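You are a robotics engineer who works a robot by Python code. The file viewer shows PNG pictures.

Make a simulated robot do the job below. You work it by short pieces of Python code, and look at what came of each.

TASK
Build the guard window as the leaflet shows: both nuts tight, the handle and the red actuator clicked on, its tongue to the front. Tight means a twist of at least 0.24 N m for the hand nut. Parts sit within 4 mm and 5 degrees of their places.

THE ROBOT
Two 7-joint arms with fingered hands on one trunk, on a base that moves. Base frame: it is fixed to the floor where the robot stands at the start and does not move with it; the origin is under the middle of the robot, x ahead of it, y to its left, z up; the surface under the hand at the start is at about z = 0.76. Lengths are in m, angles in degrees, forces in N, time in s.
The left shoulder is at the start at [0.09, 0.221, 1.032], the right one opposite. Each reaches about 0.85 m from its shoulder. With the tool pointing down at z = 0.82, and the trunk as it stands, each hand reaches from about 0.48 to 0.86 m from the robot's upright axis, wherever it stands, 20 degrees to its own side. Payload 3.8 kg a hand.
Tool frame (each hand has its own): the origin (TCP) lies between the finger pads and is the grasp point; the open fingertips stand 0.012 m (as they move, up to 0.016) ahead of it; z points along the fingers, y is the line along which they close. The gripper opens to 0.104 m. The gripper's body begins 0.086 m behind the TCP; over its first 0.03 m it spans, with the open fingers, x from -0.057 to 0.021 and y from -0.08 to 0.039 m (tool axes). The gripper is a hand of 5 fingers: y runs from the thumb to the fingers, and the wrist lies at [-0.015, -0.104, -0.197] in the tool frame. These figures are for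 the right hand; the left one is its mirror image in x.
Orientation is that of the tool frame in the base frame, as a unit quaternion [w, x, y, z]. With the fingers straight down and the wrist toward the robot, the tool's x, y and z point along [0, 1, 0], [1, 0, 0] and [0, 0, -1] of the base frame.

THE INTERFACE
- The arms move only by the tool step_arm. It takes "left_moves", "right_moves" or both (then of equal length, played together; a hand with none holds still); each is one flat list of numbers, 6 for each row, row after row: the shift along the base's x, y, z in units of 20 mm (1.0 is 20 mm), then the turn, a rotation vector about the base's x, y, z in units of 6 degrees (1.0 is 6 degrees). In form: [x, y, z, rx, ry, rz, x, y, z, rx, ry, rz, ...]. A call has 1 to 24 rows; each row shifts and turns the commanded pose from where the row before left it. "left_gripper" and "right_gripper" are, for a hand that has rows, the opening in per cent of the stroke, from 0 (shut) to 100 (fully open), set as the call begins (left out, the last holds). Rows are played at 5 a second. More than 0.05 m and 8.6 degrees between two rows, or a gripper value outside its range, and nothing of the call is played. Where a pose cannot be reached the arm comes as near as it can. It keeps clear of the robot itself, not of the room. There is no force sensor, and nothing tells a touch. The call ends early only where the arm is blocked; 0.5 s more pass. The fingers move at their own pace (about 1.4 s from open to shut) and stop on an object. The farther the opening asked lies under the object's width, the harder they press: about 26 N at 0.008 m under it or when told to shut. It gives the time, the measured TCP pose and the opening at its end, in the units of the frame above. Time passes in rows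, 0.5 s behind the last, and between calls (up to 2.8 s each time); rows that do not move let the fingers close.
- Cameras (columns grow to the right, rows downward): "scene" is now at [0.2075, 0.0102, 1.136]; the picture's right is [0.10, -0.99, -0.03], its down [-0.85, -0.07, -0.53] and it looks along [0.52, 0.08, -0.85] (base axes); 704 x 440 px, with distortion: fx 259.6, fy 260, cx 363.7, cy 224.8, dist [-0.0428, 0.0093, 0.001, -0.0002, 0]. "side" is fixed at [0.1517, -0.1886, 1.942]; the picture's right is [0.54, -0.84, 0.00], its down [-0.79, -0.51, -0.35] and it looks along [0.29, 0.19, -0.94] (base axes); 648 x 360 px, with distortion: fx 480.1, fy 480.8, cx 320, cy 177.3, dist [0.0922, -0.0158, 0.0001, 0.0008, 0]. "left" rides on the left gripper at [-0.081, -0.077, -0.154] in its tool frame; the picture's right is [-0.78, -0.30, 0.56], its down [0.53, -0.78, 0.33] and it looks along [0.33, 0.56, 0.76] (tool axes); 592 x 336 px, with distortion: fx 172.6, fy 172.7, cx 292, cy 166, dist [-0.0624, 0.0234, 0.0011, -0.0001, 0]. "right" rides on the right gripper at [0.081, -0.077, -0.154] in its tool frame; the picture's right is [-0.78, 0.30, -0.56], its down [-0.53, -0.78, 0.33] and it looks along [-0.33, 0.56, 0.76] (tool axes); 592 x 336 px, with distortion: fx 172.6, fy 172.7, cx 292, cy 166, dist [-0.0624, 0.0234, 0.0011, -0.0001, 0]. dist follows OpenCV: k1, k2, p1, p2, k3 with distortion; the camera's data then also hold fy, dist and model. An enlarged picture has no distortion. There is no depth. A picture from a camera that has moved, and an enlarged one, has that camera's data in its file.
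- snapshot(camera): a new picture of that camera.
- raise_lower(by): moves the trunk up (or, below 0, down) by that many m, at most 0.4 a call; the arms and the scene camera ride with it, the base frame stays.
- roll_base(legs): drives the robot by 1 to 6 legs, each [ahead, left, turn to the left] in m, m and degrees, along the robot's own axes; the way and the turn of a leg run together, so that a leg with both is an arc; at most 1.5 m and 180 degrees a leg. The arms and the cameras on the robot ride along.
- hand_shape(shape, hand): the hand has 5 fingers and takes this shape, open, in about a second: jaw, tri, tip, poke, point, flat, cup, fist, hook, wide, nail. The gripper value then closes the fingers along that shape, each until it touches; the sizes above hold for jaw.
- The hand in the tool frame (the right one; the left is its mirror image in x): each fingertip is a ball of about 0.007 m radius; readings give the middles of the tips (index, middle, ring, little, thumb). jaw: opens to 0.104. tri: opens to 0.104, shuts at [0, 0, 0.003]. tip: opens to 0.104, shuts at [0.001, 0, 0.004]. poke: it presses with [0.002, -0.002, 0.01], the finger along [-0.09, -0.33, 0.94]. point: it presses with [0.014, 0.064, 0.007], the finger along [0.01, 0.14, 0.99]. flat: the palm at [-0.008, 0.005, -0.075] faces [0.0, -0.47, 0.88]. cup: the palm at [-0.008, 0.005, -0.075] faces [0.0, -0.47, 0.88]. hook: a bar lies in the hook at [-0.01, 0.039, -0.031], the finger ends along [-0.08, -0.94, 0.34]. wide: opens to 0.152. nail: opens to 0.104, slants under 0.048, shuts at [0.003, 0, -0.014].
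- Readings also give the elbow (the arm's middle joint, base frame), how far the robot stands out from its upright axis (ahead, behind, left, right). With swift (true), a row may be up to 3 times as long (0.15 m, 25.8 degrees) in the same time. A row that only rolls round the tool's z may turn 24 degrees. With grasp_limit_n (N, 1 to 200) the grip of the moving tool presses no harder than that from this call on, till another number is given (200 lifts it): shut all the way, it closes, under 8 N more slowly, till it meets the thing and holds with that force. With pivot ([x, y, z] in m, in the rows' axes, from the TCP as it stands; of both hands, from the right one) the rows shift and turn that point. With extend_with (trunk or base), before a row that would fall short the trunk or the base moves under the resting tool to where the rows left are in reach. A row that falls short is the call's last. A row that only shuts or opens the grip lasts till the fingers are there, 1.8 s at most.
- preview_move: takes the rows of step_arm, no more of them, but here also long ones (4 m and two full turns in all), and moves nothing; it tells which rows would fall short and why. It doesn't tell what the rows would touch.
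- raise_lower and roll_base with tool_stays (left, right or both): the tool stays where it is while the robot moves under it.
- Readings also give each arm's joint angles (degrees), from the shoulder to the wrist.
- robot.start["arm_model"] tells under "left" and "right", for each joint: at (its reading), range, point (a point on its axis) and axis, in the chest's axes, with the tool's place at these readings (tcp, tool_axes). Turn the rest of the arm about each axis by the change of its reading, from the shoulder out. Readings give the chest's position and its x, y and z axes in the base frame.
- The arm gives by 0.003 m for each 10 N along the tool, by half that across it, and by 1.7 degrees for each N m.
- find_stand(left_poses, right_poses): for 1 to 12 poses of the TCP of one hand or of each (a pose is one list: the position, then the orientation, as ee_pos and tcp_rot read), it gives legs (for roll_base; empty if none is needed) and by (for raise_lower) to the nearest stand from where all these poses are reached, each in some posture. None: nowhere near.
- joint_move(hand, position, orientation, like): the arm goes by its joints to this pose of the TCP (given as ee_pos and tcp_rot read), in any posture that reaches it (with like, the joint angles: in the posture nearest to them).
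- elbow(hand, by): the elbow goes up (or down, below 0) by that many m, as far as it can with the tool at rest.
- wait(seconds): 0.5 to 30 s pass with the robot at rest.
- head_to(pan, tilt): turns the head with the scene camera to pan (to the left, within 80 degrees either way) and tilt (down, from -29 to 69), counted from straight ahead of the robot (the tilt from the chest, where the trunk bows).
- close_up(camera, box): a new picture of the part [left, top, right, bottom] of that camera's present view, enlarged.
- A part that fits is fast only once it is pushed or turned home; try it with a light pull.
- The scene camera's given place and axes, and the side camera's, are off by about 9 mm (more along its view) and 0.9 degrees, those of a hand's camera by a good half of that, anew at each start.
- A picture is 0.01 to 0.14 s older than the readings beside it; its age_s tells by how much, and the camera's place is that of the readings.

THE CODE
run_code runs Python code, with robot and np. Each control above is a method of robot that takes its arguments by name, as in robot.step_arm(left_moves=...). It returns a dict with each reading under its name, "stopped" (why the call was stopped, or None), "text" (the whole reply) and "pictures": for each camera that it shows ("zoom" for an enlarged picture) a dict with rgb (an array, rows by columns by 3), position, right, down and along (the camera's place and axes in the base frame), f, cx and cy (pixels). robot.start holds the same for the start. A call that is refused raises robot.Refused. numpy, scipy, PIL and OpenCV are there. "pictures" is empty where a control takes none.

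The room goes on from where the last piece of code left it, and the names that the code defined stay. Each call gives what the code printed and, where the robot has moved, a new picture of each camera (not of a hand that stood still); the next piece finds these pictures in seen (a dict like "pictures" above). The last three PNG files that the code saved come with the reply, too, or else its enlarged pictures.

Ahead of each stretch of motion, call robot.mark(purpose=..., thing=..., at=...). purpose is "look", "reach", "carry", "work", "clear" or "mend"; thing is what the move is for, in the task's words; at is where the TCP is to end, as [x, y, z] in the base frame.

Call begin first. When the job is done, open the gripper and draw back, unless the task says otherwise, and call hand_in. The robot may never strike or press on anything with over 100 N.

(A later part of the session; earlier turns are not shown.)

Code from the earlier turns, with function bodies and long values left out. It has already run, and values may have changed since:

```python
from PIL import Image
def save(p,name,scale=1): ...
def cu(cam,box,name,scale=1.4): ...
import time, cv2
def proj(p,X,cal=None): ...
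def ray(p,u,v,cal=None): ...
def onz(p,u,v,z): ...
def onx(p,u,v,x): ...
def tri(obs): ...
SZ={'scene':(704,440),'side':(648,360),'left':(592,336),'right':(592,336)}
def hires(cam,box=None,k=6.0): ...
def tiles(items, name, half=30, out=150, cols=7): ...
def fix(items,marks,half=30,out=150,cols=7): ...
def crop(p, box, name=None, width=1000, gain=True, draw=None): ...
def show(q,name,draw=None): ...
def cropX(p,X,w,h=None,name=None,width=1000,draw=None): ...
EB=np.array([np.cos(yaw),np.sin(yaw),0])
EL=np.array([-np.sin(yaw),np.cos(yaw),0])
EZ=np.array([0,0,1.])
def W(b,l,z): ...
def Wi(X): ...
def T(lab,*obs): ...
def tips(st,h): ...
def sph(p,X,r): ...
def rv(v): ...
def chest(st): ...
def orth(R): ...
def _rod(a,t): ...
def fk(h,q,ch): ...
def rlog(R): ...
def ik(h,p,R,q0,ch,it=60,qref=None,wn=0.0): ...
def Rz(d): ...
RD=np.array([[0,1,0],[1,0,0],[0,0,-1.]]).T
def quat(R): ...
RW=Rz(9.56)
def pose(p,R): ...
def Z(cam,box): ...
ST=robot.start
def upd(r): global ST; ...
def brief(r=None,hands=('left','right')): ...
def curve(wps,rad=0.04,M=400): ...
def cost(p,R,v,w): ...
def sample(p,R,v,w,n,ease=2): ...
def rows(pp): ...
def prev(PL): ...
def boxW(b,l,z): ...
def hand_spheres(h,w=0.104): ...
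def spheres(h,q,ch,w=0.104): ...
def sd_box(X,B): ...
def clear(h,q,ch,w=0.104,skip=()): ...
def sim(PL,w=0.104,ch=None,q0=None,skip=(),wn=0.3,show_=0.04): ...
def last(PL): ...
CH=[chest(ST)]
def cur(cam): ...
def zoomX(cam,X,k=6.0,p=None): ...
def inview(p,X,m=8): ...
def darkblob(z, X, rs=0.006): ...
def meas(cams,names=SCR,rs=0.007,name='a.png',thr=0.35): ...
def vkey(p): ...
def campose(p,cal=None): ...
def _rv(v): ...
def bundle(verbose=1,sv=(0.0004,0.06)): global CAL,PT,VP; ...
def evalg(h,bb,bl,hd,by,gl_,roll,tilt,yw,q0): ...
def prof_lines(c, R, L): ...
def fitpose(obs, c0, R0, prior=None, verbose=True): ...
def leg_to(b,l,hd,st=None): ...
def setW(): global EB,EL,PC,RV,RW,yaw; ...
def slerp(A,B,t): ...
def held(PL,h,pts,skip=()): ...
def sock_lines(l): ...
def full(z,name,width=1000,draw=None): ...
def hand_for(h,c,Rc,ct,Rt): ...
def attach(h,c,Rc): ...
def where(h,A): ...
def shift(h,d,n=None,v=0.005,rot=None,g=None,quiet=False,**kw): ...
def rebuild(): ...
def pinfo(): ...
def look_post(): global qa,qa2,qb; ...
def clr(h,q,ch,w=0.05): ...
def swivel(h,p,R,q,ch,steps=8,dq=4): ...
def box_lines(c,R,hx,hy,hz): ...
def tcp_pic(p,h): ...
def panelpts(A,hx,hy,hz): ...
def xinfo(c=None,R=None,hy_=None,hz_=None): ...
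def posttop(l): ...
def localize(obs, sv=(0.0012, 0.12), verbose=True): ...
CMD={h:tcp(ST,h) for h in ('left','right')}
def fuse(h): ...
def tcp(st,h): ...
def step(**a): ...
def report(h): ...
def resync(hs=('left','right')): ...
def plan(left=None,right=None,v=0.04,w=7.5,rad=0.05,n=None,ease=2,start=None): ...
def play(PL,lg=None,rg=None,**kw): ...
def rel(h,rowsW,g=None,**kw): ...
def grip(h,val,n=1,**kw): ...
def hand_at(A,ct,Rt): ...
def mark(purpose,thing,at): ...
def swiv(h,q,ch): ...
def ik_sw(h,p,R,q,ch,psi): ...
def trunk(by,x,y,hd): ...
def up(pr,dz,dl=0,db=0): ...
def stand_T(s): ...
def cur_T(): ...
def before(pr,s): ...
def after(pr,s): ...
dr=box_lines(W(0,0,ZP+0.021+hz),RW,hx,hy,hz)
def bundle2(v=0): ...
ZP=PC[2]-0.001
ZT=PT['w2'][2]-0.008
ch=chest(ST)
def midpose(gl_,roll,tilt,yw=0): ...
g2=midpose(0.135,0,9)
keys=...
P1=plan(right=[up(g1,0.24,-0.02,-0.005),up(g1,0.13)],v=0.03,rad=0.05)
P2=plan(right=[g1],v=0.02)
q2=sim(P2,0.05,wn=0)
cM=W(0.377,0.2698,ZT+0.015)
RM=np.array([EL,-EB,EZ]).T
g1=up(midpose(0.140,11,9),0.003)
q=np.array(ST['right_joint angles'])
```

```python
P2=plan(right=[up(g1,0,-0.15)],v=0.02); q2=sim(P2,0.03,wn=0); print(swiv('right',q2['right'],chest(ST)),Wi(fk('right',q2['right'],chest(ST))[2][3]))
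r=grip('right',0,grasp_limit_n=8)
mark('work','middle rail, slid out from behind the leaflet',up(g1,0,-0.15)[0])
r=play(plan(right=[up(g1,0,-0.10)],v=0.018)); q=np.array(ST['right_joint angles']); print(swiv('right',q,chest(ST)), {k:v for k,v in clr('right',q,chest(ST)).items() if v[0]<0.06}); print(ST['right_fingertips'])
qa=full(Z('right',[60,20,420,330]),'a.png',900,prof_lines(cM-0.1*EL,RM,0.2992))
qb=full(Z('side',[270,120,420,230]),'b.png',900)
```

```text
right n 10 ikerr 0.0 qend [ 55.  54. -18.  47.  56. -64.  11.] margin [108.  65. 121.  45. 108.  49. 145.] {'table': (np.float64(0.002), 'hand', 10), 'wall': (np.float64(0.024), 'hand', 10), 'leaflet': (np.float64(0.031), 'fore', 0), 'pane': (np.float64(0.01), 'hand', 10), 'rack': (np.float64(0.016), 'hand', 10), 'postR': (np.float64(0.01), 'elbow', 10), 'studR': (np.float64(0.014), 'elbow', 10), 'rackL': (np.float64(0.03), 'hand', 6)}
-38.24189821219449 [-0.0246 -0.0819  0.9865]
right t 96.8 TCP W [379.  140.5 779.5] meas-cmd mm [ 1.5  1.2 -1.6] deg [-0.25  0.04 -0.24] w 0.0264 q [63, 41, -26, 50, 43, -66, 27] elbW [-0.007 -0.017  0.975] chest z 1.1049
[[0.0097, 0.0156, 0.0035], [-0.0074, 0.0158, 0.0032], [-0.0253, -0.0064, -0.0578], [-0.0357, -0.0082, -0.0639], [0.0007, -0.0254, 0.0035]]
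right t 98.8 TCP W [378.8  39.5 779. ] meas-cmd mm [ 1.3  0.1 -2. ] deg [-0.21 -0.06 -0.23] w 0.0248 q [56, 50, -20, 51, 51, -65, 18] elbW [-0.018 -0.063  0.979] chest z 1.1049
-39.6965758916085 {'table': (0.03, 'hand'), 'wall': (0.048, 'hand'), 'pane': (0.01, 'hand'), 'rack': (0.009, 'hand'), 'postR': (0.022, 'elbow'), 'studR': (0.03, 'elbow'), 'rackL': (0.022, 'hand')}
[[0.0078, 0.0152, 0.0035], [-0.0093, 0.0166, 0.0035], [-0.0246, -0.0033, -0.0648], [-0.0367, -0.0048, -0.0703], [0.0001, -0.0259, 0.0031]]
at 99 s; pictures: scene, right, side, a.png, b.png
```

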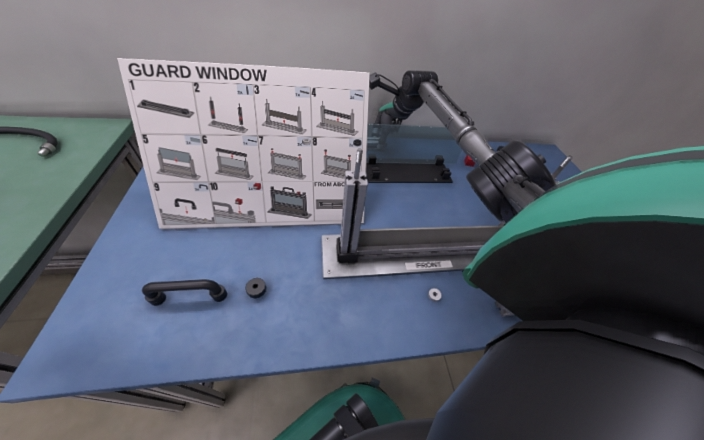

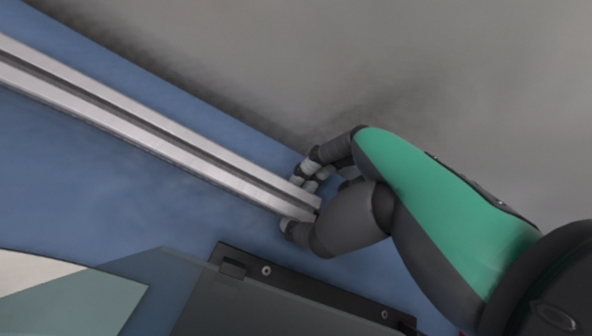

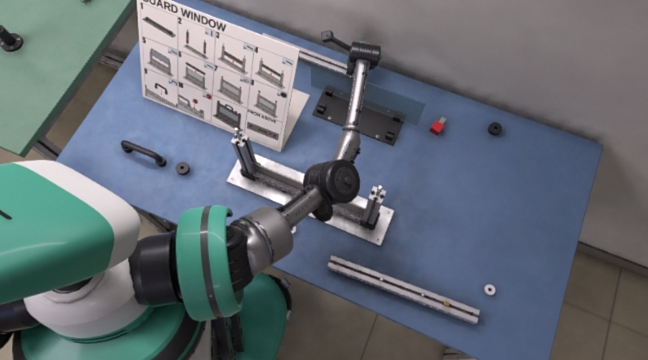

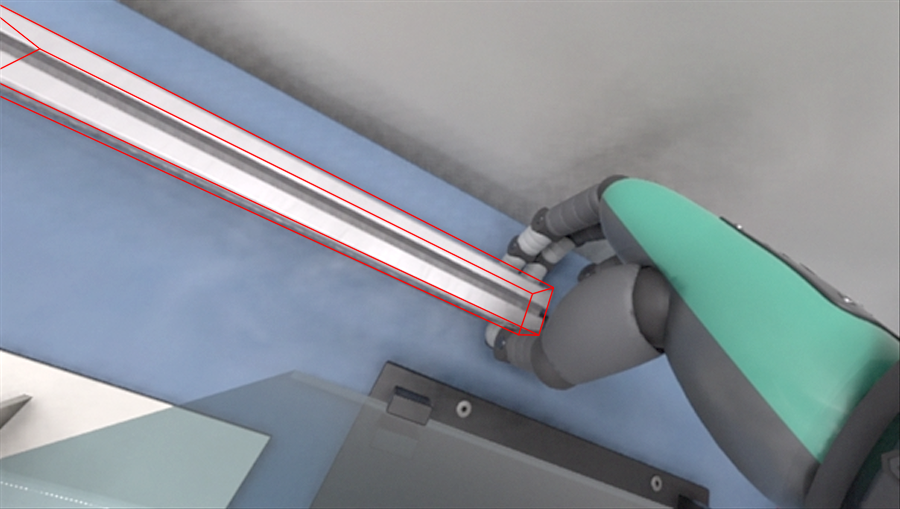

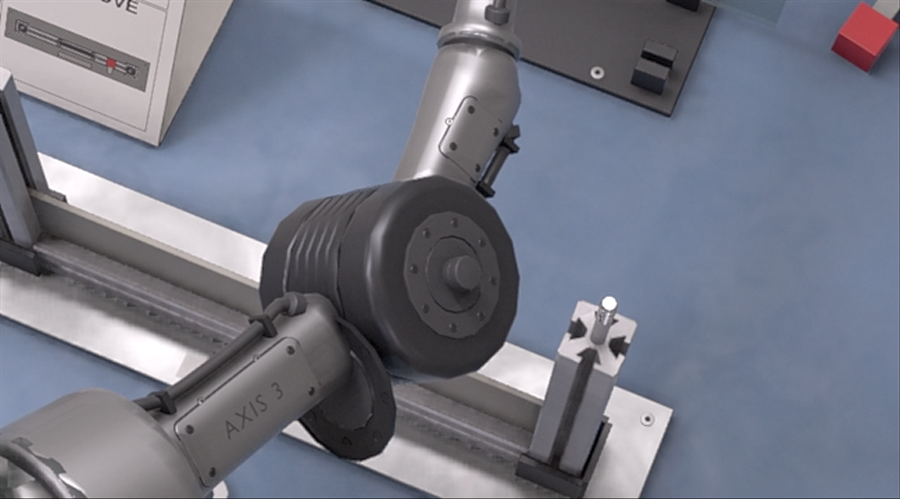

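```python
e2=up(midpose(-0.01,4,9),0.003)
P2=plan(right=[e2],v=0.015,w=2); q2=sim(P2,0.03,wn=0,show_=0.03)
r=play(P2); q=np.array(ST['right_joint angles']); print(swiv('right',q,chest(ST)), {k:v for k,v in clr('right',q,chest(ST)).items() if v[0]<0.06}); print(ST['right_fingertips'])
r=grip('right',46,grasp_limit_n=200)
Hr=hires('right',[0,0,340,240]); qa=full(Hr,'a.png',1100,prof_lines(cM-0.15*EL,RM,0.2992))
qb=full(Z('side',[250,20,400,120]),'b.png',900,prof_lines(cM-0.15*EL,RM,0.2992))
```

```text
right n 6 ikerr 0.0 qend [ 56.  54. -21.  49.  50. -66.  13.] margin [114.  74. 126.  47. 112.  49. 155.] {'table': (np.float64(0.002), 'hand', 1), 'wall': (np.float64(0.023), 'hand', 6), 'pane': (np.float64(0.01), 'hand', 0), 'rack': (np.float64(0.016), 'hand', 6), 'postR': (np.float64(0.015), 'elbow', 6), 'studR': (np.float64(0.018), 'elbow', 6)}
right t 100.4 TCP W [378.9  -8.  779.1] meas-cmd mm [ 1.4  2.2 -2. ] deg [ 0.14  0.11 -0.06] w 0.0244 q [57, 53, -21, 48, 50, -66, 12] elbW [-0.02  -0.076  0.987] chest z 1.1049
-37.5950489556833 {'table': (0.03, 'hand'), 'wall': (0.047, 'hand'), 'pane': (0.013, 'hand'), 'rack': (0.009, 'hand'), 'postR': (0.018, 'elbow'), 'studR': (0.021, 'elbow'), 'rackL': (0.05, 'hand')}
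[[0.0086, 0.0153, 0.0044], [-0.0085, 0.0157, 0.0041], [-0.0253, -0.0044, -0.0666], [-0.0367, -0.0048, -0.0703], [0.0001, -0.0259, 0.0031]]
right t 102.2 TCP W [379.   -8.2 778.7] meas-cmd mm [ 1.5  2.1 -2.5] deg [ 0.1   0.23 -0.09] w 0.0469 q [57, 53, -21, 48, 50, -66, 12] elbW [-0.02  -0.076  0.987] chest z 1.1049
[[0.0093, 0.0304, 0.0035], [-0.0094, 0.0313, 0.0035], [-0.0249, -0.0062, -0.0561], [-0.0368, -0.0083, -0.063], [-0.001, -0.0321, 0.0027]]
at 102 s; pictures: scene, right, side, a.png, b.png
```

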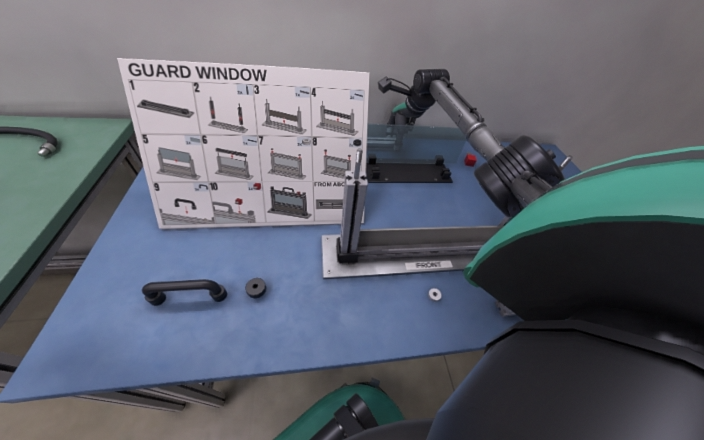

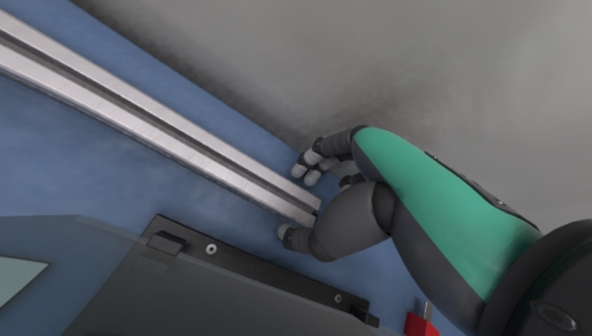

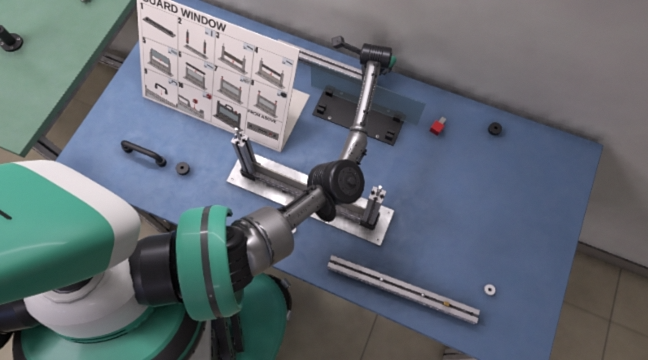

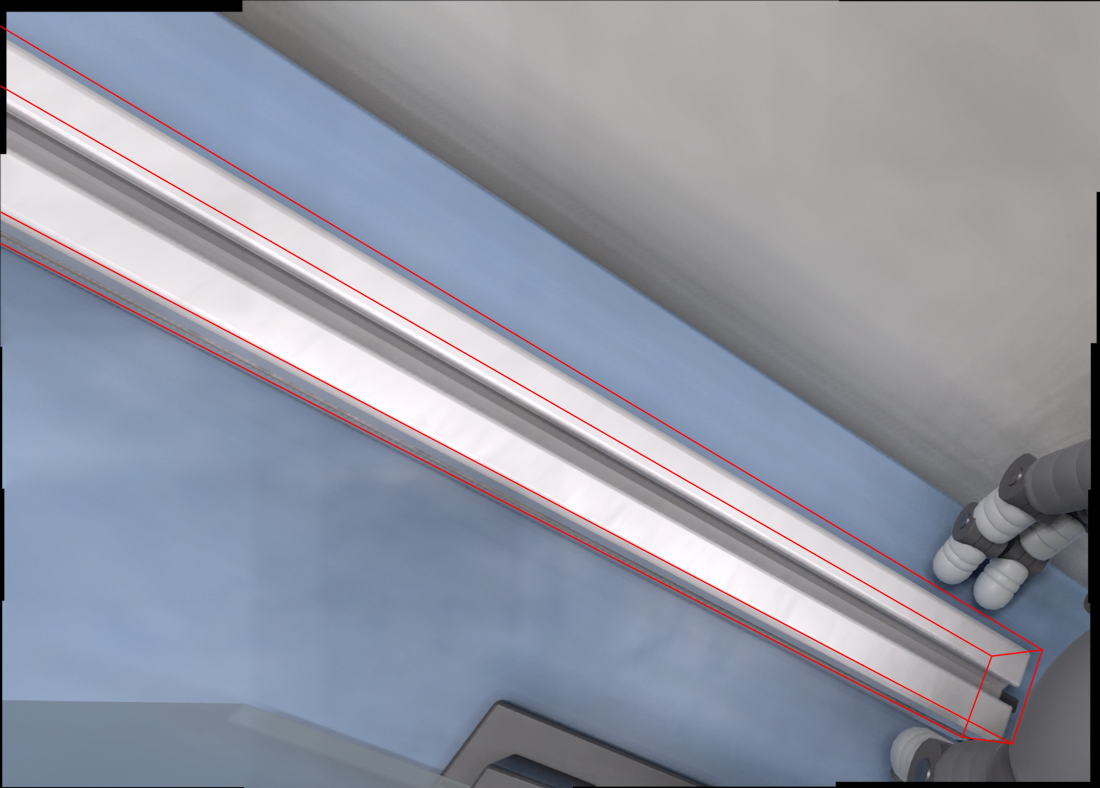

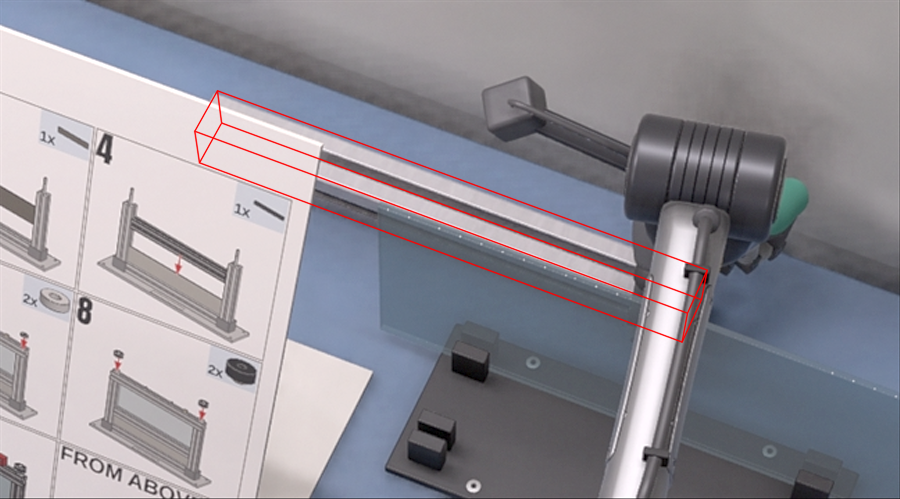

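```python
CMD['right']=(CMD['right'][0]+RW@np.array([1.4,1.4,-2.0])/1000,CMD['right'][1])
g2=up(midpose(0.1222,3,9),0.0005,0,0.0015)
P2=plan(right=[g2],v=0.025); q2=sim(P2,0.047,wn=0,show_=0.03)
mark('reach','middle rail, at its middle',g2[0])
r=play(P2); q=np.array(ST['right_joint angles']); print(swiv('right',q,chest(ST)), {k:v for k,v in clr('right',q,chest(ST)).items() if v[0]<0.06})
print([ (Wi(X)*1000).round(1) for X in tips(ST,'right')])
cM=W(0.3755,0.1222,ZT+0.015)
Hr=hires('right',[120,70,420,300]); qa=full(Hr,'a.png',1000,prof_lines(cM,RM,0.2992))
qb=full(Z('side',[250,20,400,120]),'b.png',900,prof_lines(cM,RM,0.2992))
```

```text
right n 8 ikerr 0.0 qend [ 64.  41. -29.  49.  38. -68.  26.] margin [106.  64. 118.  46. 114.  47. 146.] {'table': (np.float64(-0.001), 'hand', 8), 'wall': (np.float64(0.017), 'hand', 8), 'leaflet': (np.float64(0.023), 'fore', 8), 'pane': (np.float64(0.013), 'hand', 8), 'rack': (np.float64(0.01), 'hand', 5), 'postR': (np.float64(0.017), 'elbow', 0), 'studR': (np.float64(0.021), 'elbow', 0), 'rackL': (np.float64(0.023), 'hand', 4)}
right t 104.2 TCP W [379.6 120.1 779.1] meas-cmd mm [ 0.5 -1.9  0.5] deg [-0.11 -0.18 -0.23] w 0.0469 q [64, 41, -28, 50, 38, -69, 26] elbW [-0.005 -0.012  0.977] chest z 1.1049
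-42.44319692258733 {'table': (0.031, 'hand'), 'wall': (0.047, 'hand'), 'leaflet': (0.022, 'fore'), 'pane': (0.013, 'hand'), 'rack': (0.042, 'hand'), 'rackL': (0.052, 'hand')}
[array([409.2, 129.4, 771.4]), array([409.9, 110.7, 770.4]), array([380.9,  92.3, 832.3]), array([380.6,  79.4, 839.2]), array([347.4, 119.4, 781.3])]
at 104 s; pictures: scene, right, side, a.png, b.png
```

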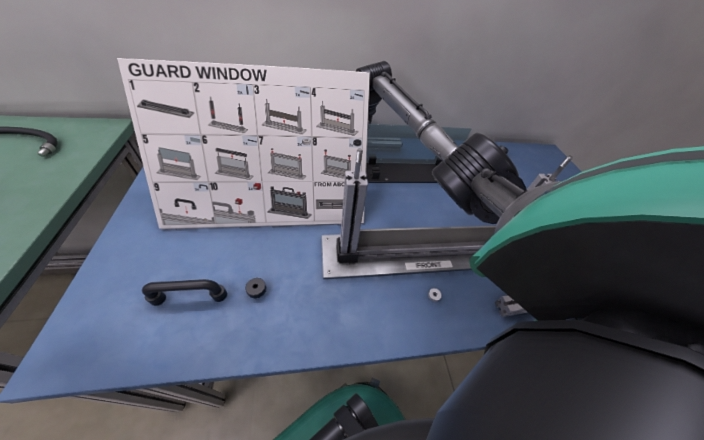

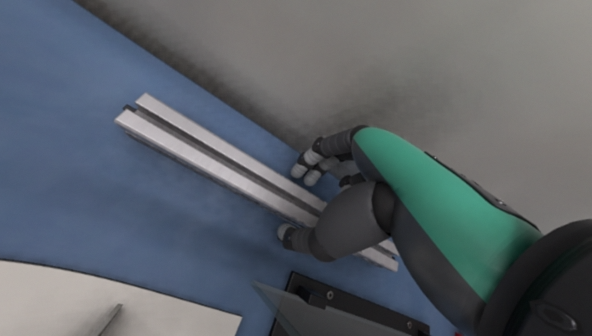

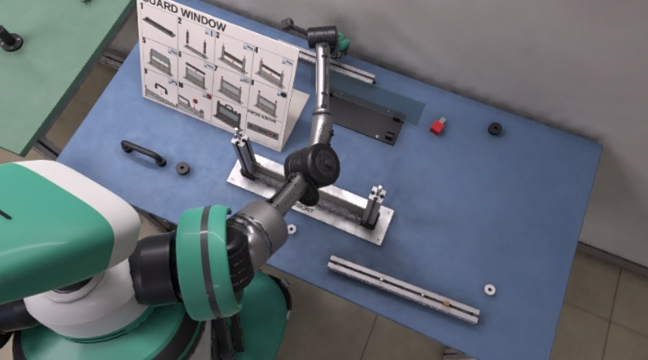

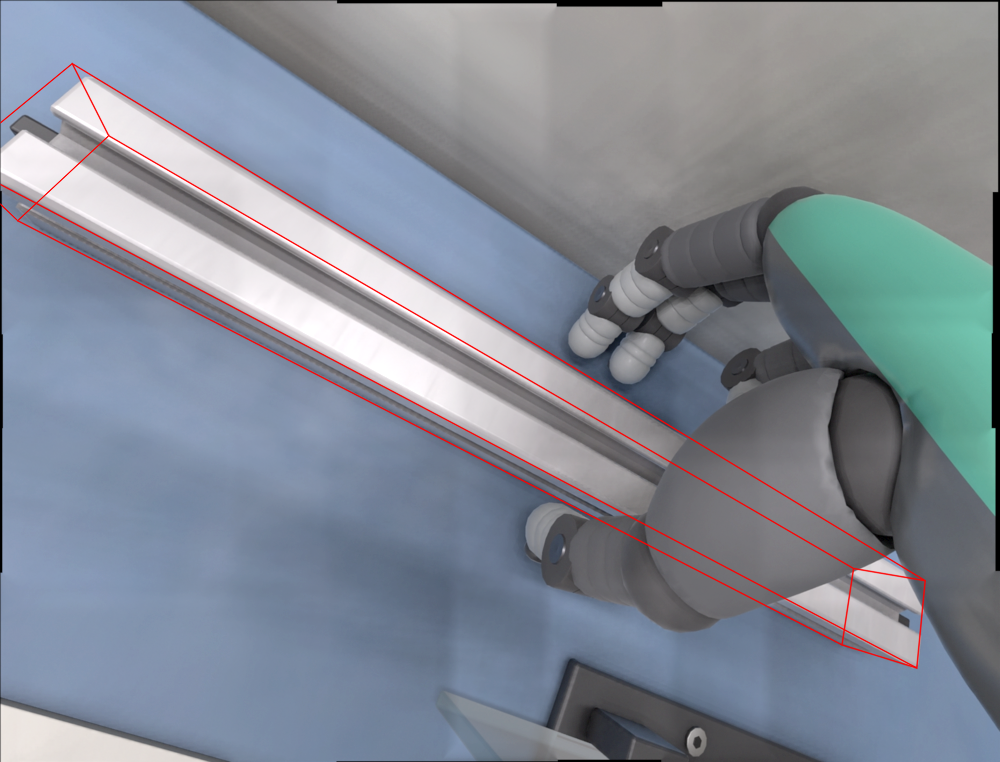

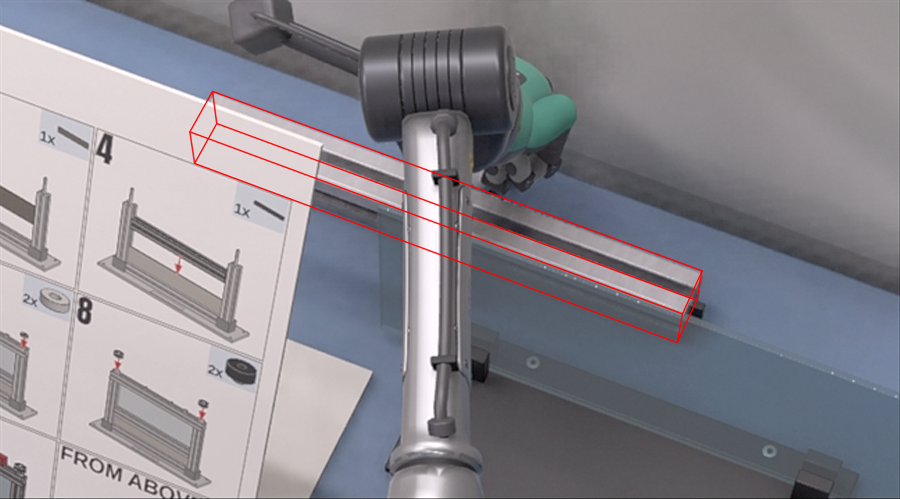

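```python
r=grip('right',0)
mark('carry','middle rail into the post slots',W(0,0,0.855))
r=play(plan(right=[up(CMD['right'],0.05,0,0.003)],v=0.012)); print(ST['right_fingertips'])
p,R=tcp(ST,'right'); cM=p+R@[0,-0.003,0.0035]
Hr=hires('right',[90,60,420,300]); qa=full(Hr,'a.png',1100,prof_lines(cM,RM,0.2992))
qb=full(Z('side',[250,10,400,110]),'b.png',900,prof_lines(cM,RM,0.2992))
```

```text
right t 106.2 TCP W [378.8 120.4 778.9] meas-cmd mm [-0.3 -1.6  0.3] deg [-0.09 -0.18 -0.36] w 0.0206 q [64, 41, -28, 50, 38, -69, 26] elbW [-0.004 -0.011  0.976] chest z 1.1049
[[0.0107, 0.0165, 0.0043], [-0.0094, 0.0157, 0.0034], [-0.0248, -0.0068, -0.0623], [-0.0357, -0.0069, -0.0669], [0.0004, -0.023, 0.0029]]
right t 108.0 TCP W [382.1 121.8 827.8] meas-cmd mm [ 0.1 -0.2 -0.9] deg [ 0.01 -0.16 -0.25] w 0.0204 q [68, 42, -27, 52, 38, -75, 25] elbW [ 0.001 -0.011  0.996] chest z 1.1049
[[0.0107, 0.0165, 0.0043], [-0.0084, 0.0172, 0.0029], [-0.0251, -0.0038, -0.0653], [-0.0376, -0.0057, -0.0706], [0.0004, -0.023, 0.0029]]
at 108 s; pictures: scene, right, side, a.png, b.png
```

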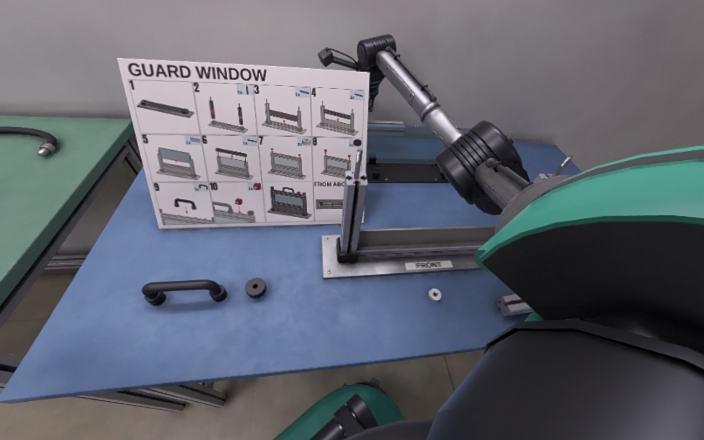

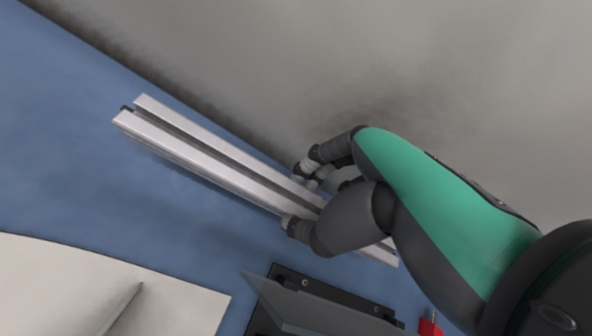

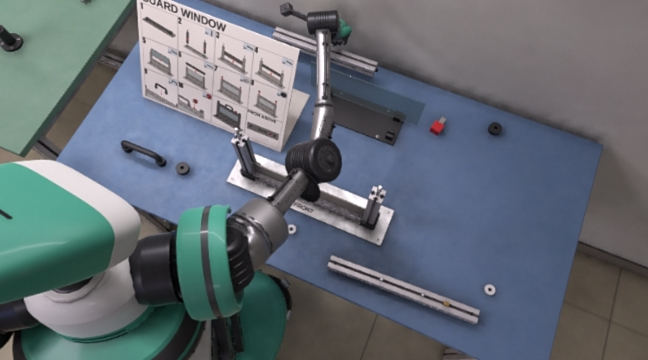

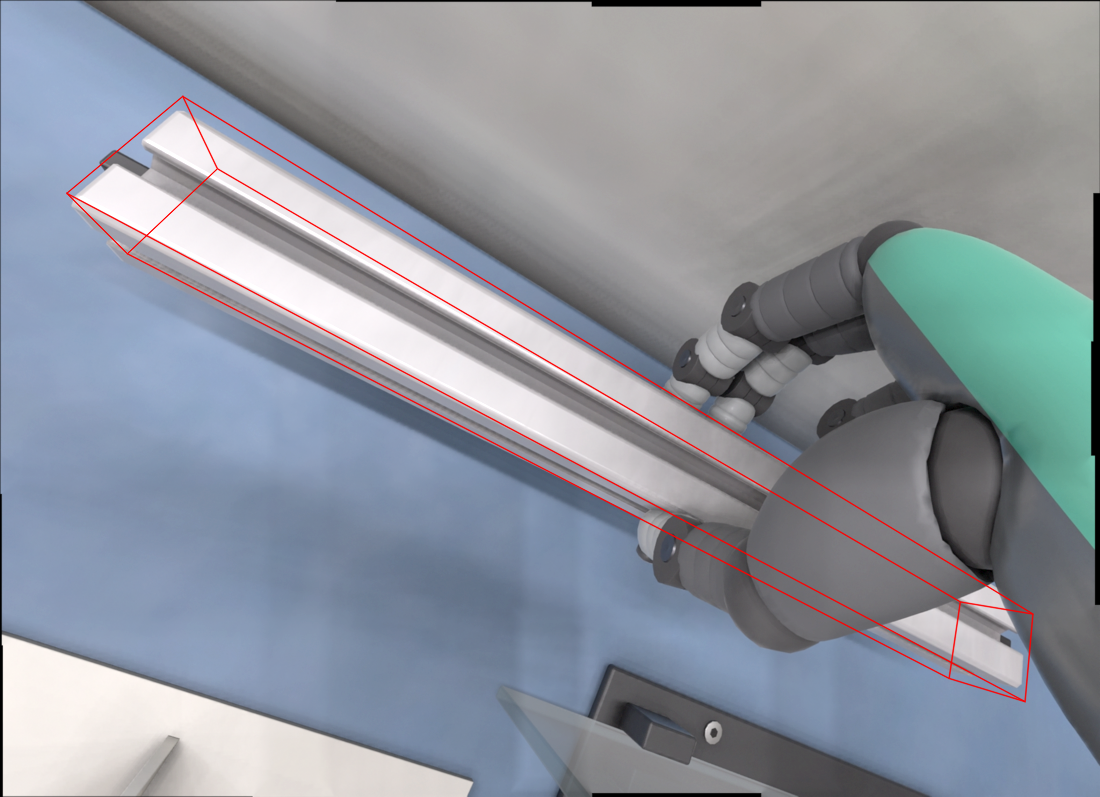

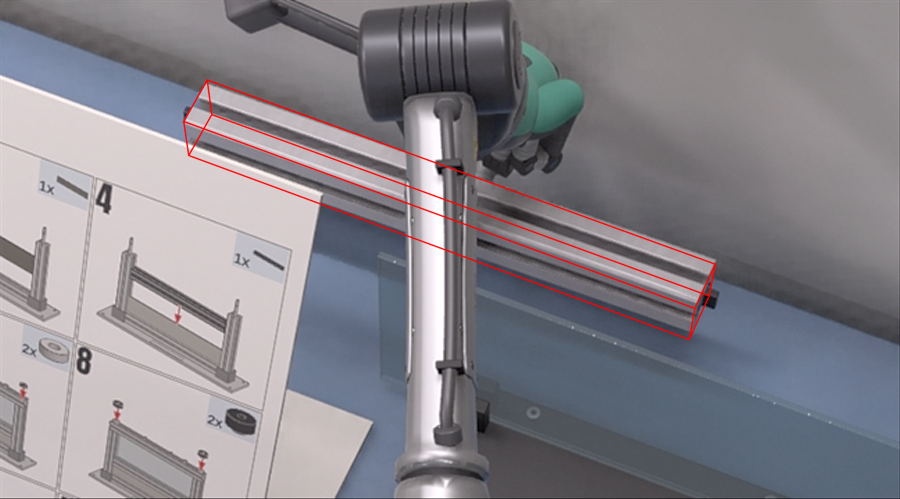

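```python
AM_=attach('right',cM,RM)
railpts=[AM_[0]+AM_[1]@[x,y,z] for x in np.linspace(-0.157,0.157,20) for y in(-.015,.015) for z in(-.015,.015)]
p,R=CMD['right']
P=plan(right=[(p+[0,0,0.10],R),(p+[0,0,0.135]-0.05*EB-0.01*EL,R)],v=0.03,rad=0.03); q1=sim(P,0.02,wn=0); held(P,'right',railpts)
r=play(P)
r=upd(robot.raise_lower(by=0.225)); brief(); resync(); report('right'); print(ST['right_fingertips'])
```

```text
right n 8 ikerr 0.0 qend [ 71.  50. -23.  72.  42. -95.  30.] margin [ 93.  65. 120.  50. 122.  20. 142.] {'wall': (np.float64(0.02), 'hand', 0), 'leaflet': (np.float64(0.019), 'fore', 0), 'pane': (np.float64(0.037), 'hand', 0)}
held {}
right t 109.9 TCP W [332.4 110.4 962.6] meas-cmd mm [ 0.3 -1.6 -1. ] deg [ 0.   -0.26 -0.29] w 0.0204 q [71, 51, -24, 73, 42, -95, 30] elbW [ 0.004 -0.054  1.022] chest z 1.1038
t 113.4 stopped None base [0.007, 0.1681, 41.6] chest [-0.0134, 0.1503, 1.3327] pitch 0.5
left [0.1201, 0.6727, 1.1695] [-0.004, 0.412, 0.911, -0.002] w 0.0369 q [16.7, 53.1, 3.0, 129.4, 50.4, -96.8, 28.7] elb [-0.2302, 0.5714, 1.1749]
right [0.7824, 0.2206, 1.187] [-0.07, 0.647, 0.758, -0.044] w 0.0195 q [68.4, 36.3, -17.8, 52.5, 26.1, -90.3, 20.9] elb [0.4475, 0.043, 1.2676]
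right t 113.4 TCP W [ 332.   111.9 1187.3] meas-cmd mm [0. 0. 0.] deg [0. 0. 0.] w 0.0195 q [68, 36, -18, 52, 26, -90, 21] elbW [-0.028 -0.007  1.268] chest z 1.3327
[[0.0078, 0.0162, 0.0038], [-0.01, 0.0173, 0.0032], [-0.0251, -0.0038, -0.0653], [-0.0376, -0.0057, -0.0706], [-0.002, -0.0229, 0.0027]]
at 113 s; pictures: scene, right, left, side
```

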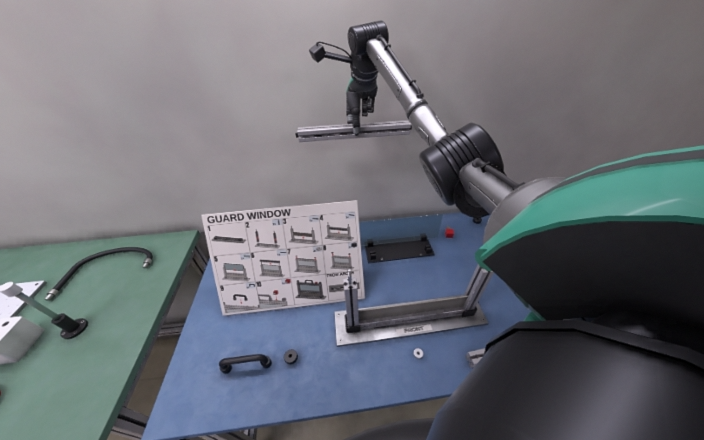

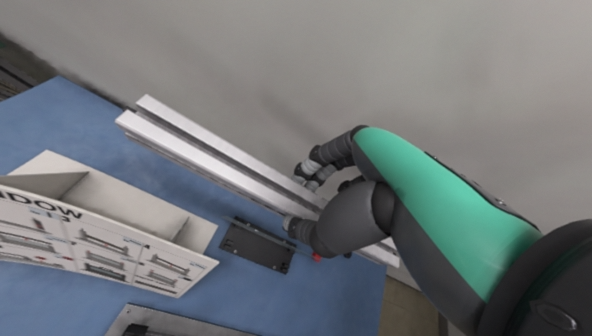

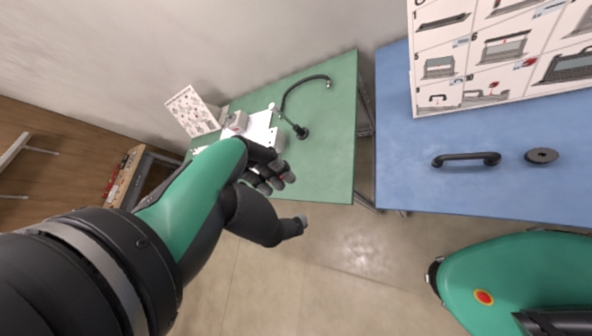

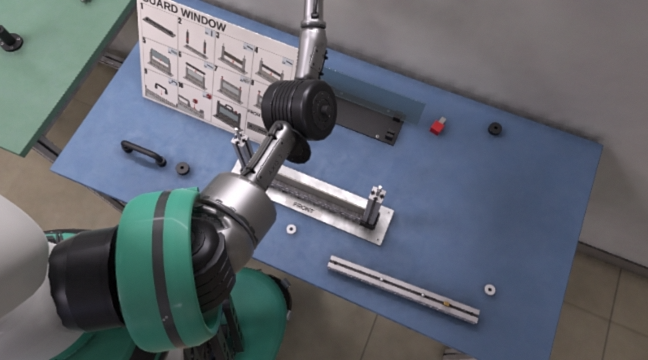

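```python
P=plan(right=[hand_at(AM_,W(0.09,0.0,1.10),RM)],v=0.035); q1=sim(P,0.02,wn=0); held(P,'right',railpts); prev(P)
r=play(P)
l1=leg_to(-0.43,0.03,4); X=W(-0.43,0.03,0); l2=leg_to(-0.388,0.0,0,st={'robot x, y, heading':[X[0],X[1],13.6]}); print(l1,l2)
r=upd(robot.roll_base(legs=[l1,l2],tool_stays='right')); brief(); print(Wi(np.r_[ST['robot x, y, heading'][:2],0]))
r=upd(robot.head_to(pan=0,tilt=55)); resync(); report('right'); report('left'); print(ST['right_fingertips'])
```

```text
right n 10 ikerr 0.0 qend [ -10.   44.   32.  126.   41. -101.   34.] margin [ 56.  59. 115.  18. 122.  14. 136.] {}
held {}
10 rows; every row is in reach
right fingertips at the last pose, as now bent (base frame): [[0.579, 0.08, 1.099], [0.583, 0.063, 1.097], [0.577, 0.043, 1.169], [0.577, 0.03, 1.174], [0.543, 0.064, 1.105]]
right t 115.7 TCP W [  91.8   -1.5 1104.5] meas-cmd mm [-1.7 -1.3  1.5] deg [ 0.08 -0.16 -0.06] w 0.0191 q [-8, 41, 32, 126, 38, -104, 32] elbW [-0.211 -0.169  1.124] chest z 1.3348
[-0.03925988690873084, -0.15681977270333203, -28.0] [0.04092027341599716, -0.03147401290530375, -4.0]
t 121.7 stopped None base [0.0878, -0.0109, 9.5] chest [0.061, -0.0143, 1.3342] pitch 0.4
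left [0.452, 0.3587, 1.1724] [-0.003, 0.647, 0.762, 0.001] w 0.0369 q [16.7, 53.1, 3.0, 129.4, 50.4, -96.8, 28.7] elb [0.1009, 0.4517, 1.1748]
right [0.5622, 0.0712, 1.1052] [-0.071, 0.646, 0.759, -0.044] w 0.0192 q [45.2, 8.2, -41.3, 100.5, 19.7, -105.7, 47.0] elb [0.3586, -0.2128, 1.1397]
[-0.3912 -0.0003  0.    ]
right t 123.1 TCP W [  91.3   -0.1 1104.9] meas-cmd mm [0. 0. 0.] deg [0. 0. 0.] w 0.0192 q [45, 8, -41, 100, 20, -106, 47] elbW [-0.158 -0.244  1.14 ] chest z 1.3343
left t 123.1 TCP W [  30.9  300.9 1170.6] meas-cmd mm [0. 0. 0.] deg [0. 0. 0.] w 0.0369 q [17, 53, 3, 129, 50, -97, 29] elbW [-0.301  0.454  1.175] chest z 1.3343
[[0.0078, 0.0162, 0.0038], [-0.0099, 0.0155, 0.0041], [-0.0251, -0.0038, -0.0653], [-0.0376, -0.0057, -0.0706], [-0.0015, -0.0231, 0.003]]
at 123 s; pictures: scene, right, left, side
```

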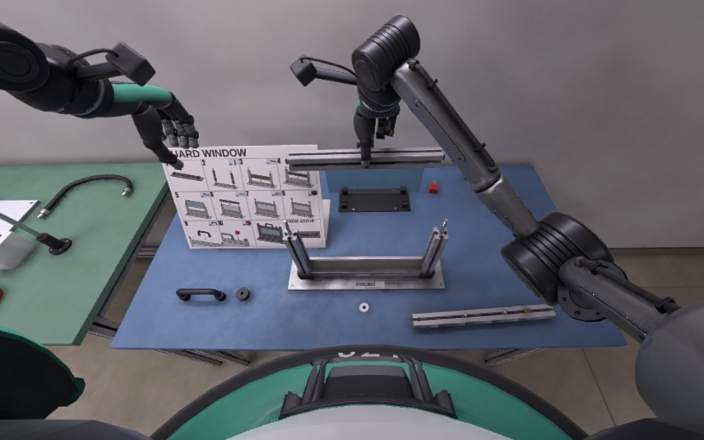

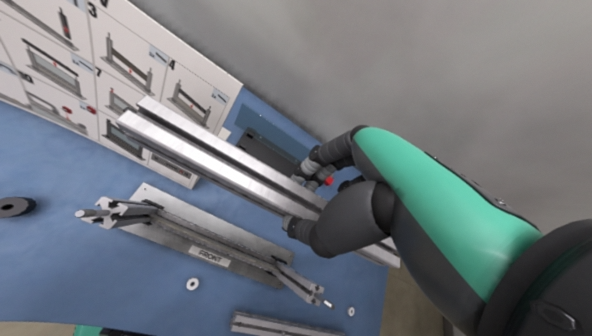

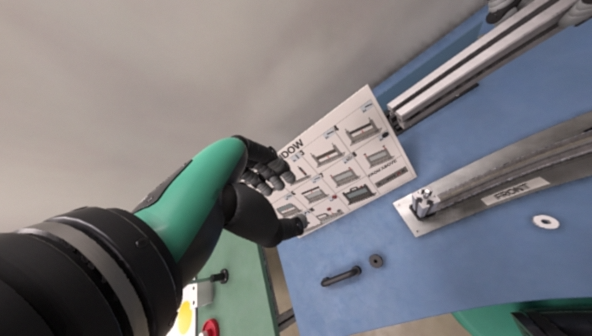

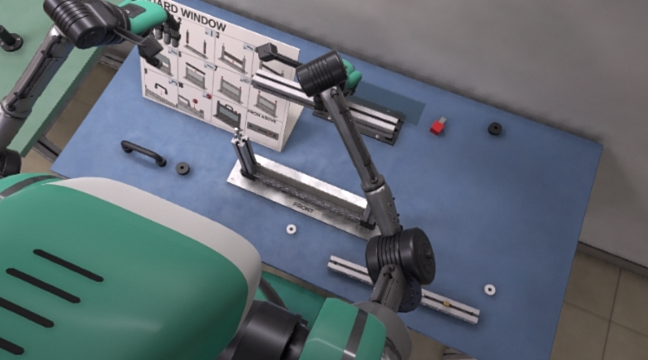

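```python
m10=meas(['scene','left','right'],rs=0.005,name='c.png')
cM,RM_=where('right',AM_); RM=np.array([EL,-EB,EZ]).T
def panel(views,name,cols=2,w=520,draw=None):
    # views: (cam, X, width m); returns list of crops placed on one sheet
    Q=[]; snaps={}
    for cam,X,wd in views:
        if cam not in snaps: snaps[cam]=cur(cam)
        z=zoomX(cam,X,p=snaps[cam]); q=cropX(z,X,wd,wd*0.75,None,w); Q.append(q)
    hh=Q[0]['rgb'].shape[0]; M=Image.new('RGB',(w*min(cols,len(Q)),hh*((len(Q)+cols-1)//cols)))
    for i,q in enumerate(Q):
        show(q,'/tmp/_t.png',draw); M.paste(Image.open('/tmp/_t.png'),((i%cols)*w,(i//cols)*hh))
        q['ox'],q['oy']=(i%cols)*w,(i//cols)*hh
    M.save(name); return Q
def at(Q,u,v):
    for q in Q:
        if 0<=u-q['ox']<q['rgb'].shape[1] and 0<=v-q['oy']<q['rgb'].shape[0]: return (q,u-q['ox'],v-q['oy'])
eL=cM+RM_@[0.145,0,0]; eR=cM+RM_@[-0.145,0,0]
Q=panel([('scene',eL,0.08),('scene',eR,0.08),('right',eL,0.09),('right',eR,0.09),('left',eL,0.1),('side',eR,0.09)],'a.png')
```

```text
0 scene pFL 1.28 [0.1 0.2] | 1 scene pFR 1.18 [0.2 0.2] | 2 scene rFL 0.87 [ 0.1 -0.2] | 3 scene rFR 0.94 [-0.  -0.3] | 4 left pFL 1.1 [ 1.7 -1.7] | 5 left pBL 1.03 [ 1.6 -1.5] | 6 left rFR 0.36 [-3.6  6.9] | 7 right pBL 1.25 [ 0.5 -1. ] | 8 right pFR 1.02 [-2.4 -1.9] | 9 right pBR 0.97 [-2.2 -1.1] | 10 right rBL 0.43 [-0.6  0.1] |
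at 123 s; pictures: c.png, _t.png, a.png
```

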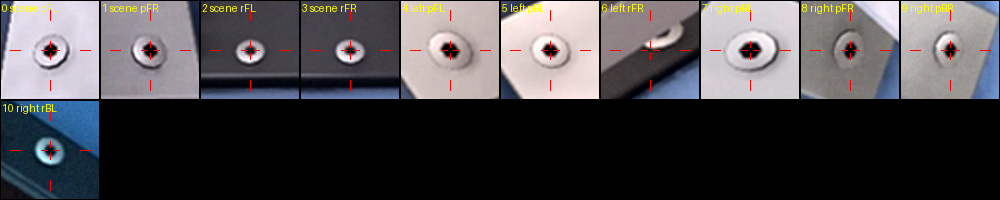

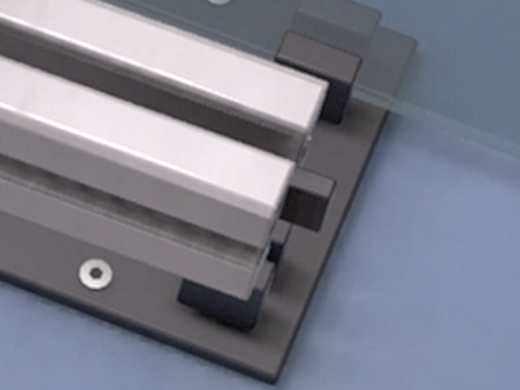

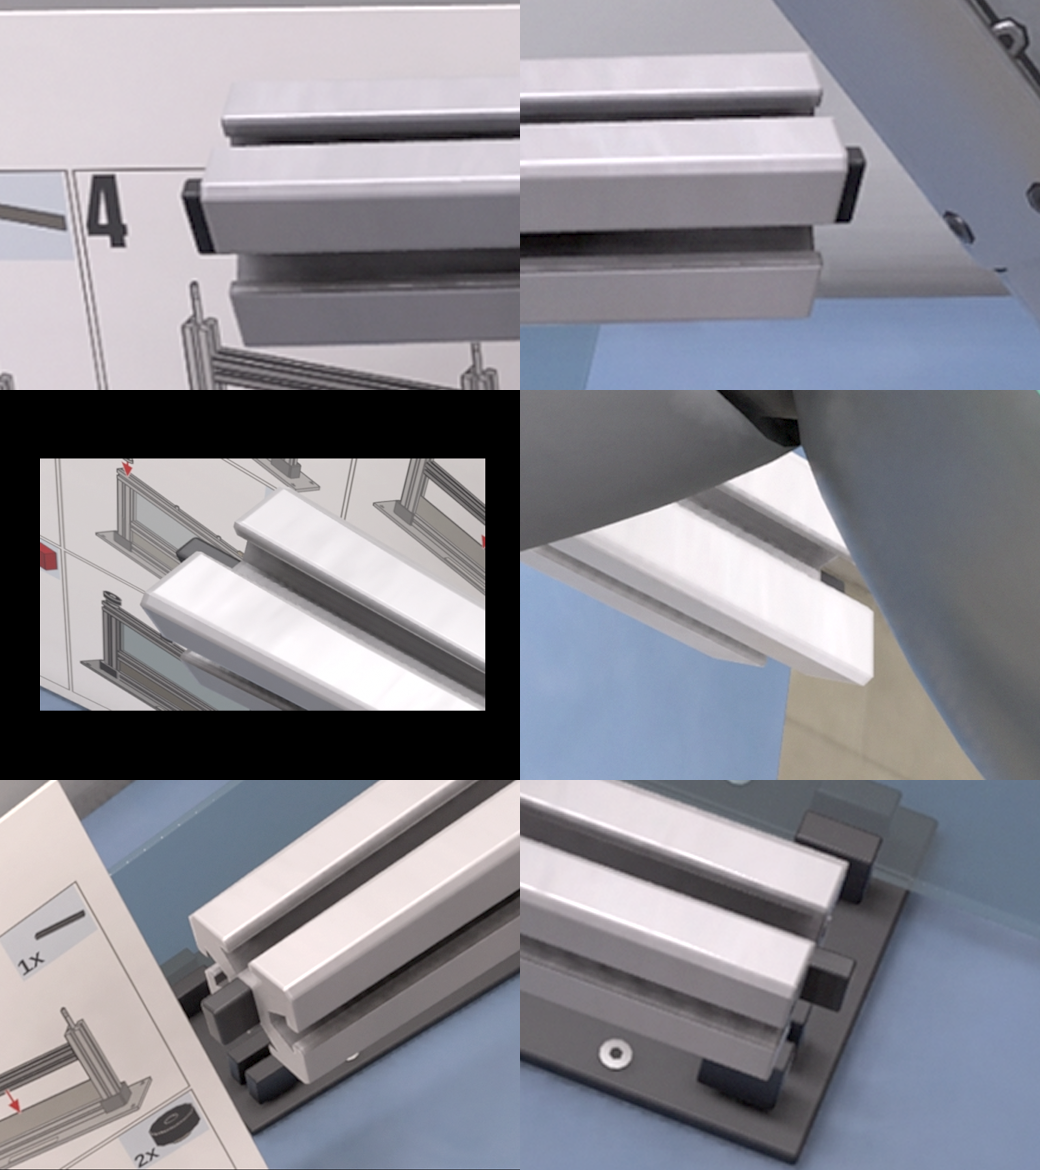

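```python
def show(q,name,draw=None):
    a=q['rgb'].copy()
    for L in (draw or []):
        col=(255,0,0)
        if isinstance(L,tuple): L,col=L
        uv=proj(q,np.atleast_2d(L))
        if not np.all(np.abs(uv)<2e4): continue
        if len(uv)==1: cv2.circle(a,tuple((uv[0]*16).astype(int).tolist()),40,col,1,cv2.LINE_AA,4)
        else: cv2.polylines(a,[(uv*16).astype(np.int32)],False,col,1,cv2.LINE_AA,4)
    if name: Image.fromarray(a).save(name)
    return a
def sheet(Q,name,draw=None,cols=2):
    hh,w=Q[0]['rgb'].shape[:2]; M=Image.new('RGB',(w*min(cols,len(Q)),hh*((len(Q)+cols-1)//cols)))
    for i,q in enumerate(Q):
        q['ox'],q['oy']=(i%cols)*w,(i//cols)*hh; M.paste(Image.fromarray(show(q,None,draw)),(q['ox'],q['oy']))
    M.save(name)
def panel(views,name,cols=2,w=520,draw=None):
    Q=[]; snaps={}
    for cam,X,wd in views:
        if cam not in snaps: snaps[cam]=cur(cam)
        p=snaps[cam]; t,R=campose(p); px=wd*p['f']/np.linalg.norm(X-t)
        z=zoomX(cam,X,k=float(np.clip(SZ[cam][1]/(px*0.8),1.5,6)),p=p); Q.append(cropX(z,X,wd,wd*0.75,None,w))
    sheet(Q,name,draw,cols); return Q
localize(m10[0:4]); localize(m10[4:6]); localize(m10[7:11]); resync()
k=0.0145
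def railobs(h): return [((h,-k,k),*at(Q,233,85)),((h,k,k),*at(Q,204,190)),((h,k,-k),*at(Q,243,345)),((h,.004,.015),*at(Q,213,148)),((h,-.004,.015),*at(Q,222,119)),
((-h,-k,k),*at(Q,811,54)),((-h,k,k),*at(Q,845,163)),((-h,k,-k),*at(Q,811,317)),((-h,.004,.015),*at(Q,833,118)),((-h,-.004,.015),*at(Q,822,92)),
((h,-k,k),*at(Q,277,487)),((h,-.004,.015),*at(Q,234,525)),((h,.004,.015),*at(Q,198,552)),((h,k,k),*at(Q,141,600)),((-h,k,k),*at(Q,870,681)),((-h,.004,.015),*at(Q,873,610)),
((h,-k,k),*at(Q,190,916)),((h,-.004,.015),*at(Q,226,949)),((h,.004,.015),*at(Q,252,964)),((h,k,k),*at(Q,292,995)),((h,k,-k),*at(Q,304,1083)),
((-h,-k,k),*at(Q,848,865)),((-h,-.004,.015),*at(Q,832,908)),((-h,.004,.015),*at(Q,814,944)),((-h,k,k),*at(Q,797,990)),((-h,k,-k),*at(Q,769,1078))]
for h in (0.1485,0.149,0.1495):
    c_,R_=fitpose(railobs(h),cM,RM_)
cM,RM_=fitpose(railobs(0.149),cM,RM_,verbose=False); AM_=attach('right',cM,RM_); print(AM_)
def rinfo(c,R,h=0.149): print('end L',(Wi(c+h*R[:,0])*1000).round(1),'end R',(Wi(c-h*R[:,0])*1000).round(1),'rot W',np.degrees(RW.T@rlog(R@RM.T)).round(2))
rinfo(cM,RM_)
T('tongue top back outer',at(Q,186,180),at(Q,200,1001)); T('tongue bottom front outer',at(Q,199,253),at(Q,223,1044))
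```

```text
scene shift W mm [ 0.3  0.  -0. ] rot W [ 0.    0.02 -0.  ] res [-0.2 -0.2  0.1 -0.3 -0.1  0.2  0.2  0.3]
left shift W mm [-0.2  0.5  0.1] rot W [0.05 0.02 0.01] res [ 0.   0.2 -0.1 -0.1]
right shift W mm [ 0.  -0.   1.3] rot W [-0.05  0.04  0.04] res [-0.1 -0.2  0.4  0.3  0.2 -0.1 -0.3  0.1]
d mm [ 0.4193 -0.2647 -1.7163] deg [-1.5373  5.4875  0.742 ] res mm [0.6 0.7 1.4 0.4 0.2 1.5 0.6 1.3 0.7 1.2 1.  0.2 0.7 0.4 0.3 0.4 1.  2.2 0.9 0.5 1.6 0.7 0.8 0.3 0.9 1. ]
d mm [ 0.6781 -0.2862 -2.0455] deg [-1.4982  5.4207  0.7678] res mm [0.3 1.  1.4 0.5 0.2 1.1 0.3 1.  0.3 0.8 0.9 0.3 0.6 0.4 0.1 0.3 0.6 1.9 0.5 0.3 1.1 0.5 0.2 0.3 0.7 0.8]
d mm [ 0.9369 -0.3081 -2.3746] deg [-1.4584  5.3548  0.7943] res mm [0.2 1.3 1.3 0.8 0.5 0.7 0.5 0.8 0.1 0.6 0.8 0.6 0.7 0.5 0.1 0.1 0.5 1.8 0.5 0.7 0.8 0.9 0.4 0.9 0.9 0.9]
(array([-0.0001, -0.0017,  0.0052]), array([[ 0.9979, -0.0197,  0.0621],
       [-0.0162, -0.9982, -0.057 ],
       [ 0.0631,  0.0558, -0.9964]]))
end L [  86.1  148.7 1098.7] end R [  90.7 -149.3 1101. ] rot W [-0.49  5.83  0.85]
tongue top back outer [0.5354 0.2235 1.1037] W [  89.1399  156.4016 1103.6719] [0.18, 0.18]
tongue bottom front outer [0.5304 0.2224 1.0935] W [  84.0484  156.1966 1093.5176] [0.22, 0.22]
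at 123 s; pictures: none, as the robot has not moved
```

```python
def Rb(d): return rv(np.radians(d)*EB)
RMt=Rb(-2.0)@RM
zc=ZP+0.2+0.015
P=plan(right=[hand_at(AM_,W(0,0,1.06),RMt),hand_at(AM_,W(0,-0.0012,zc+0.010),RMt)],v=0.025,rad=0.02); q1=sim(P,0.02,wn=0)
railpts=[AM_[0]+AM_[1]@[x,y,z] for x in np.linspace(-0.149,0.149,40) for y in(-.015,0,.015) for z in(-.015,.015)]+[AM_[0]+AM_[1]@[x,0,z] for x in(-0.1563,0.1563) for z in(-.006,.006)]
held(P,'right',railpts)
r=play(P); print(ST['right_fingertips'])
cM,RM_=where('right',AM_); rinfo(cM,RM_)
def tongue_lines(c,R): return sum([box_lines(c+R@[s*0.1527,0,0],R,0.0037,0.002,0.0052) for s in(-1,1)],[])
def look_rail():
    global Q,dr
    dr=prof_lines(cM,RM_,0.298)+posttop(0.165)+posttop(-0.165)
    eL=W(0,0.15,0.98); eR=W(0,-0.15,0.98)
    Q=panel([('scene',eL,0.08),('scene',eR,0.08),('right',eL,0.09),('right',eR,0.09),('left',eL,0.09),('side',eL,0.09)],'a.png',draw=dr)
look_rail()
```

```text
right n 9 ikerr 0.0 qend [ 27.  19. -54. 117.   5. -97.  58.] margin [ 93.  31.  93.  24. 144.   8. 114.] {}
held {'postL': (0.005, 9), 'studL': (0.005, 7), 'postR': (0.015, 9), 'studR': (0.003, 8)}
right t 125.4 TCP W [  2.7  -0.4 998.5] meas-cmd mm [ 0.6  0.8 -0.2] deg [-0.02  0.26  0.08] w 0.0192 q [32, 22, -59, 117, 10, -97, 64] elbW [-0.218 -0.306  1.105] chest z 1.3341
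[[0.0078, 0.0162, 0.0038], [-0.0099, 0.0155, 0.0041], [-0.0251, -0.0038, -0.0653], [-0.0376, -0.0057, -0.0706], [-0.0015, -0.0231, 0.003]]
end L [  0.4 148.5 988.2] end R [   0.8 -149.3  998.7] rot W [-2.02  0.26  0.08]
at 125 s; pictures: scene, right, side, a.png
```

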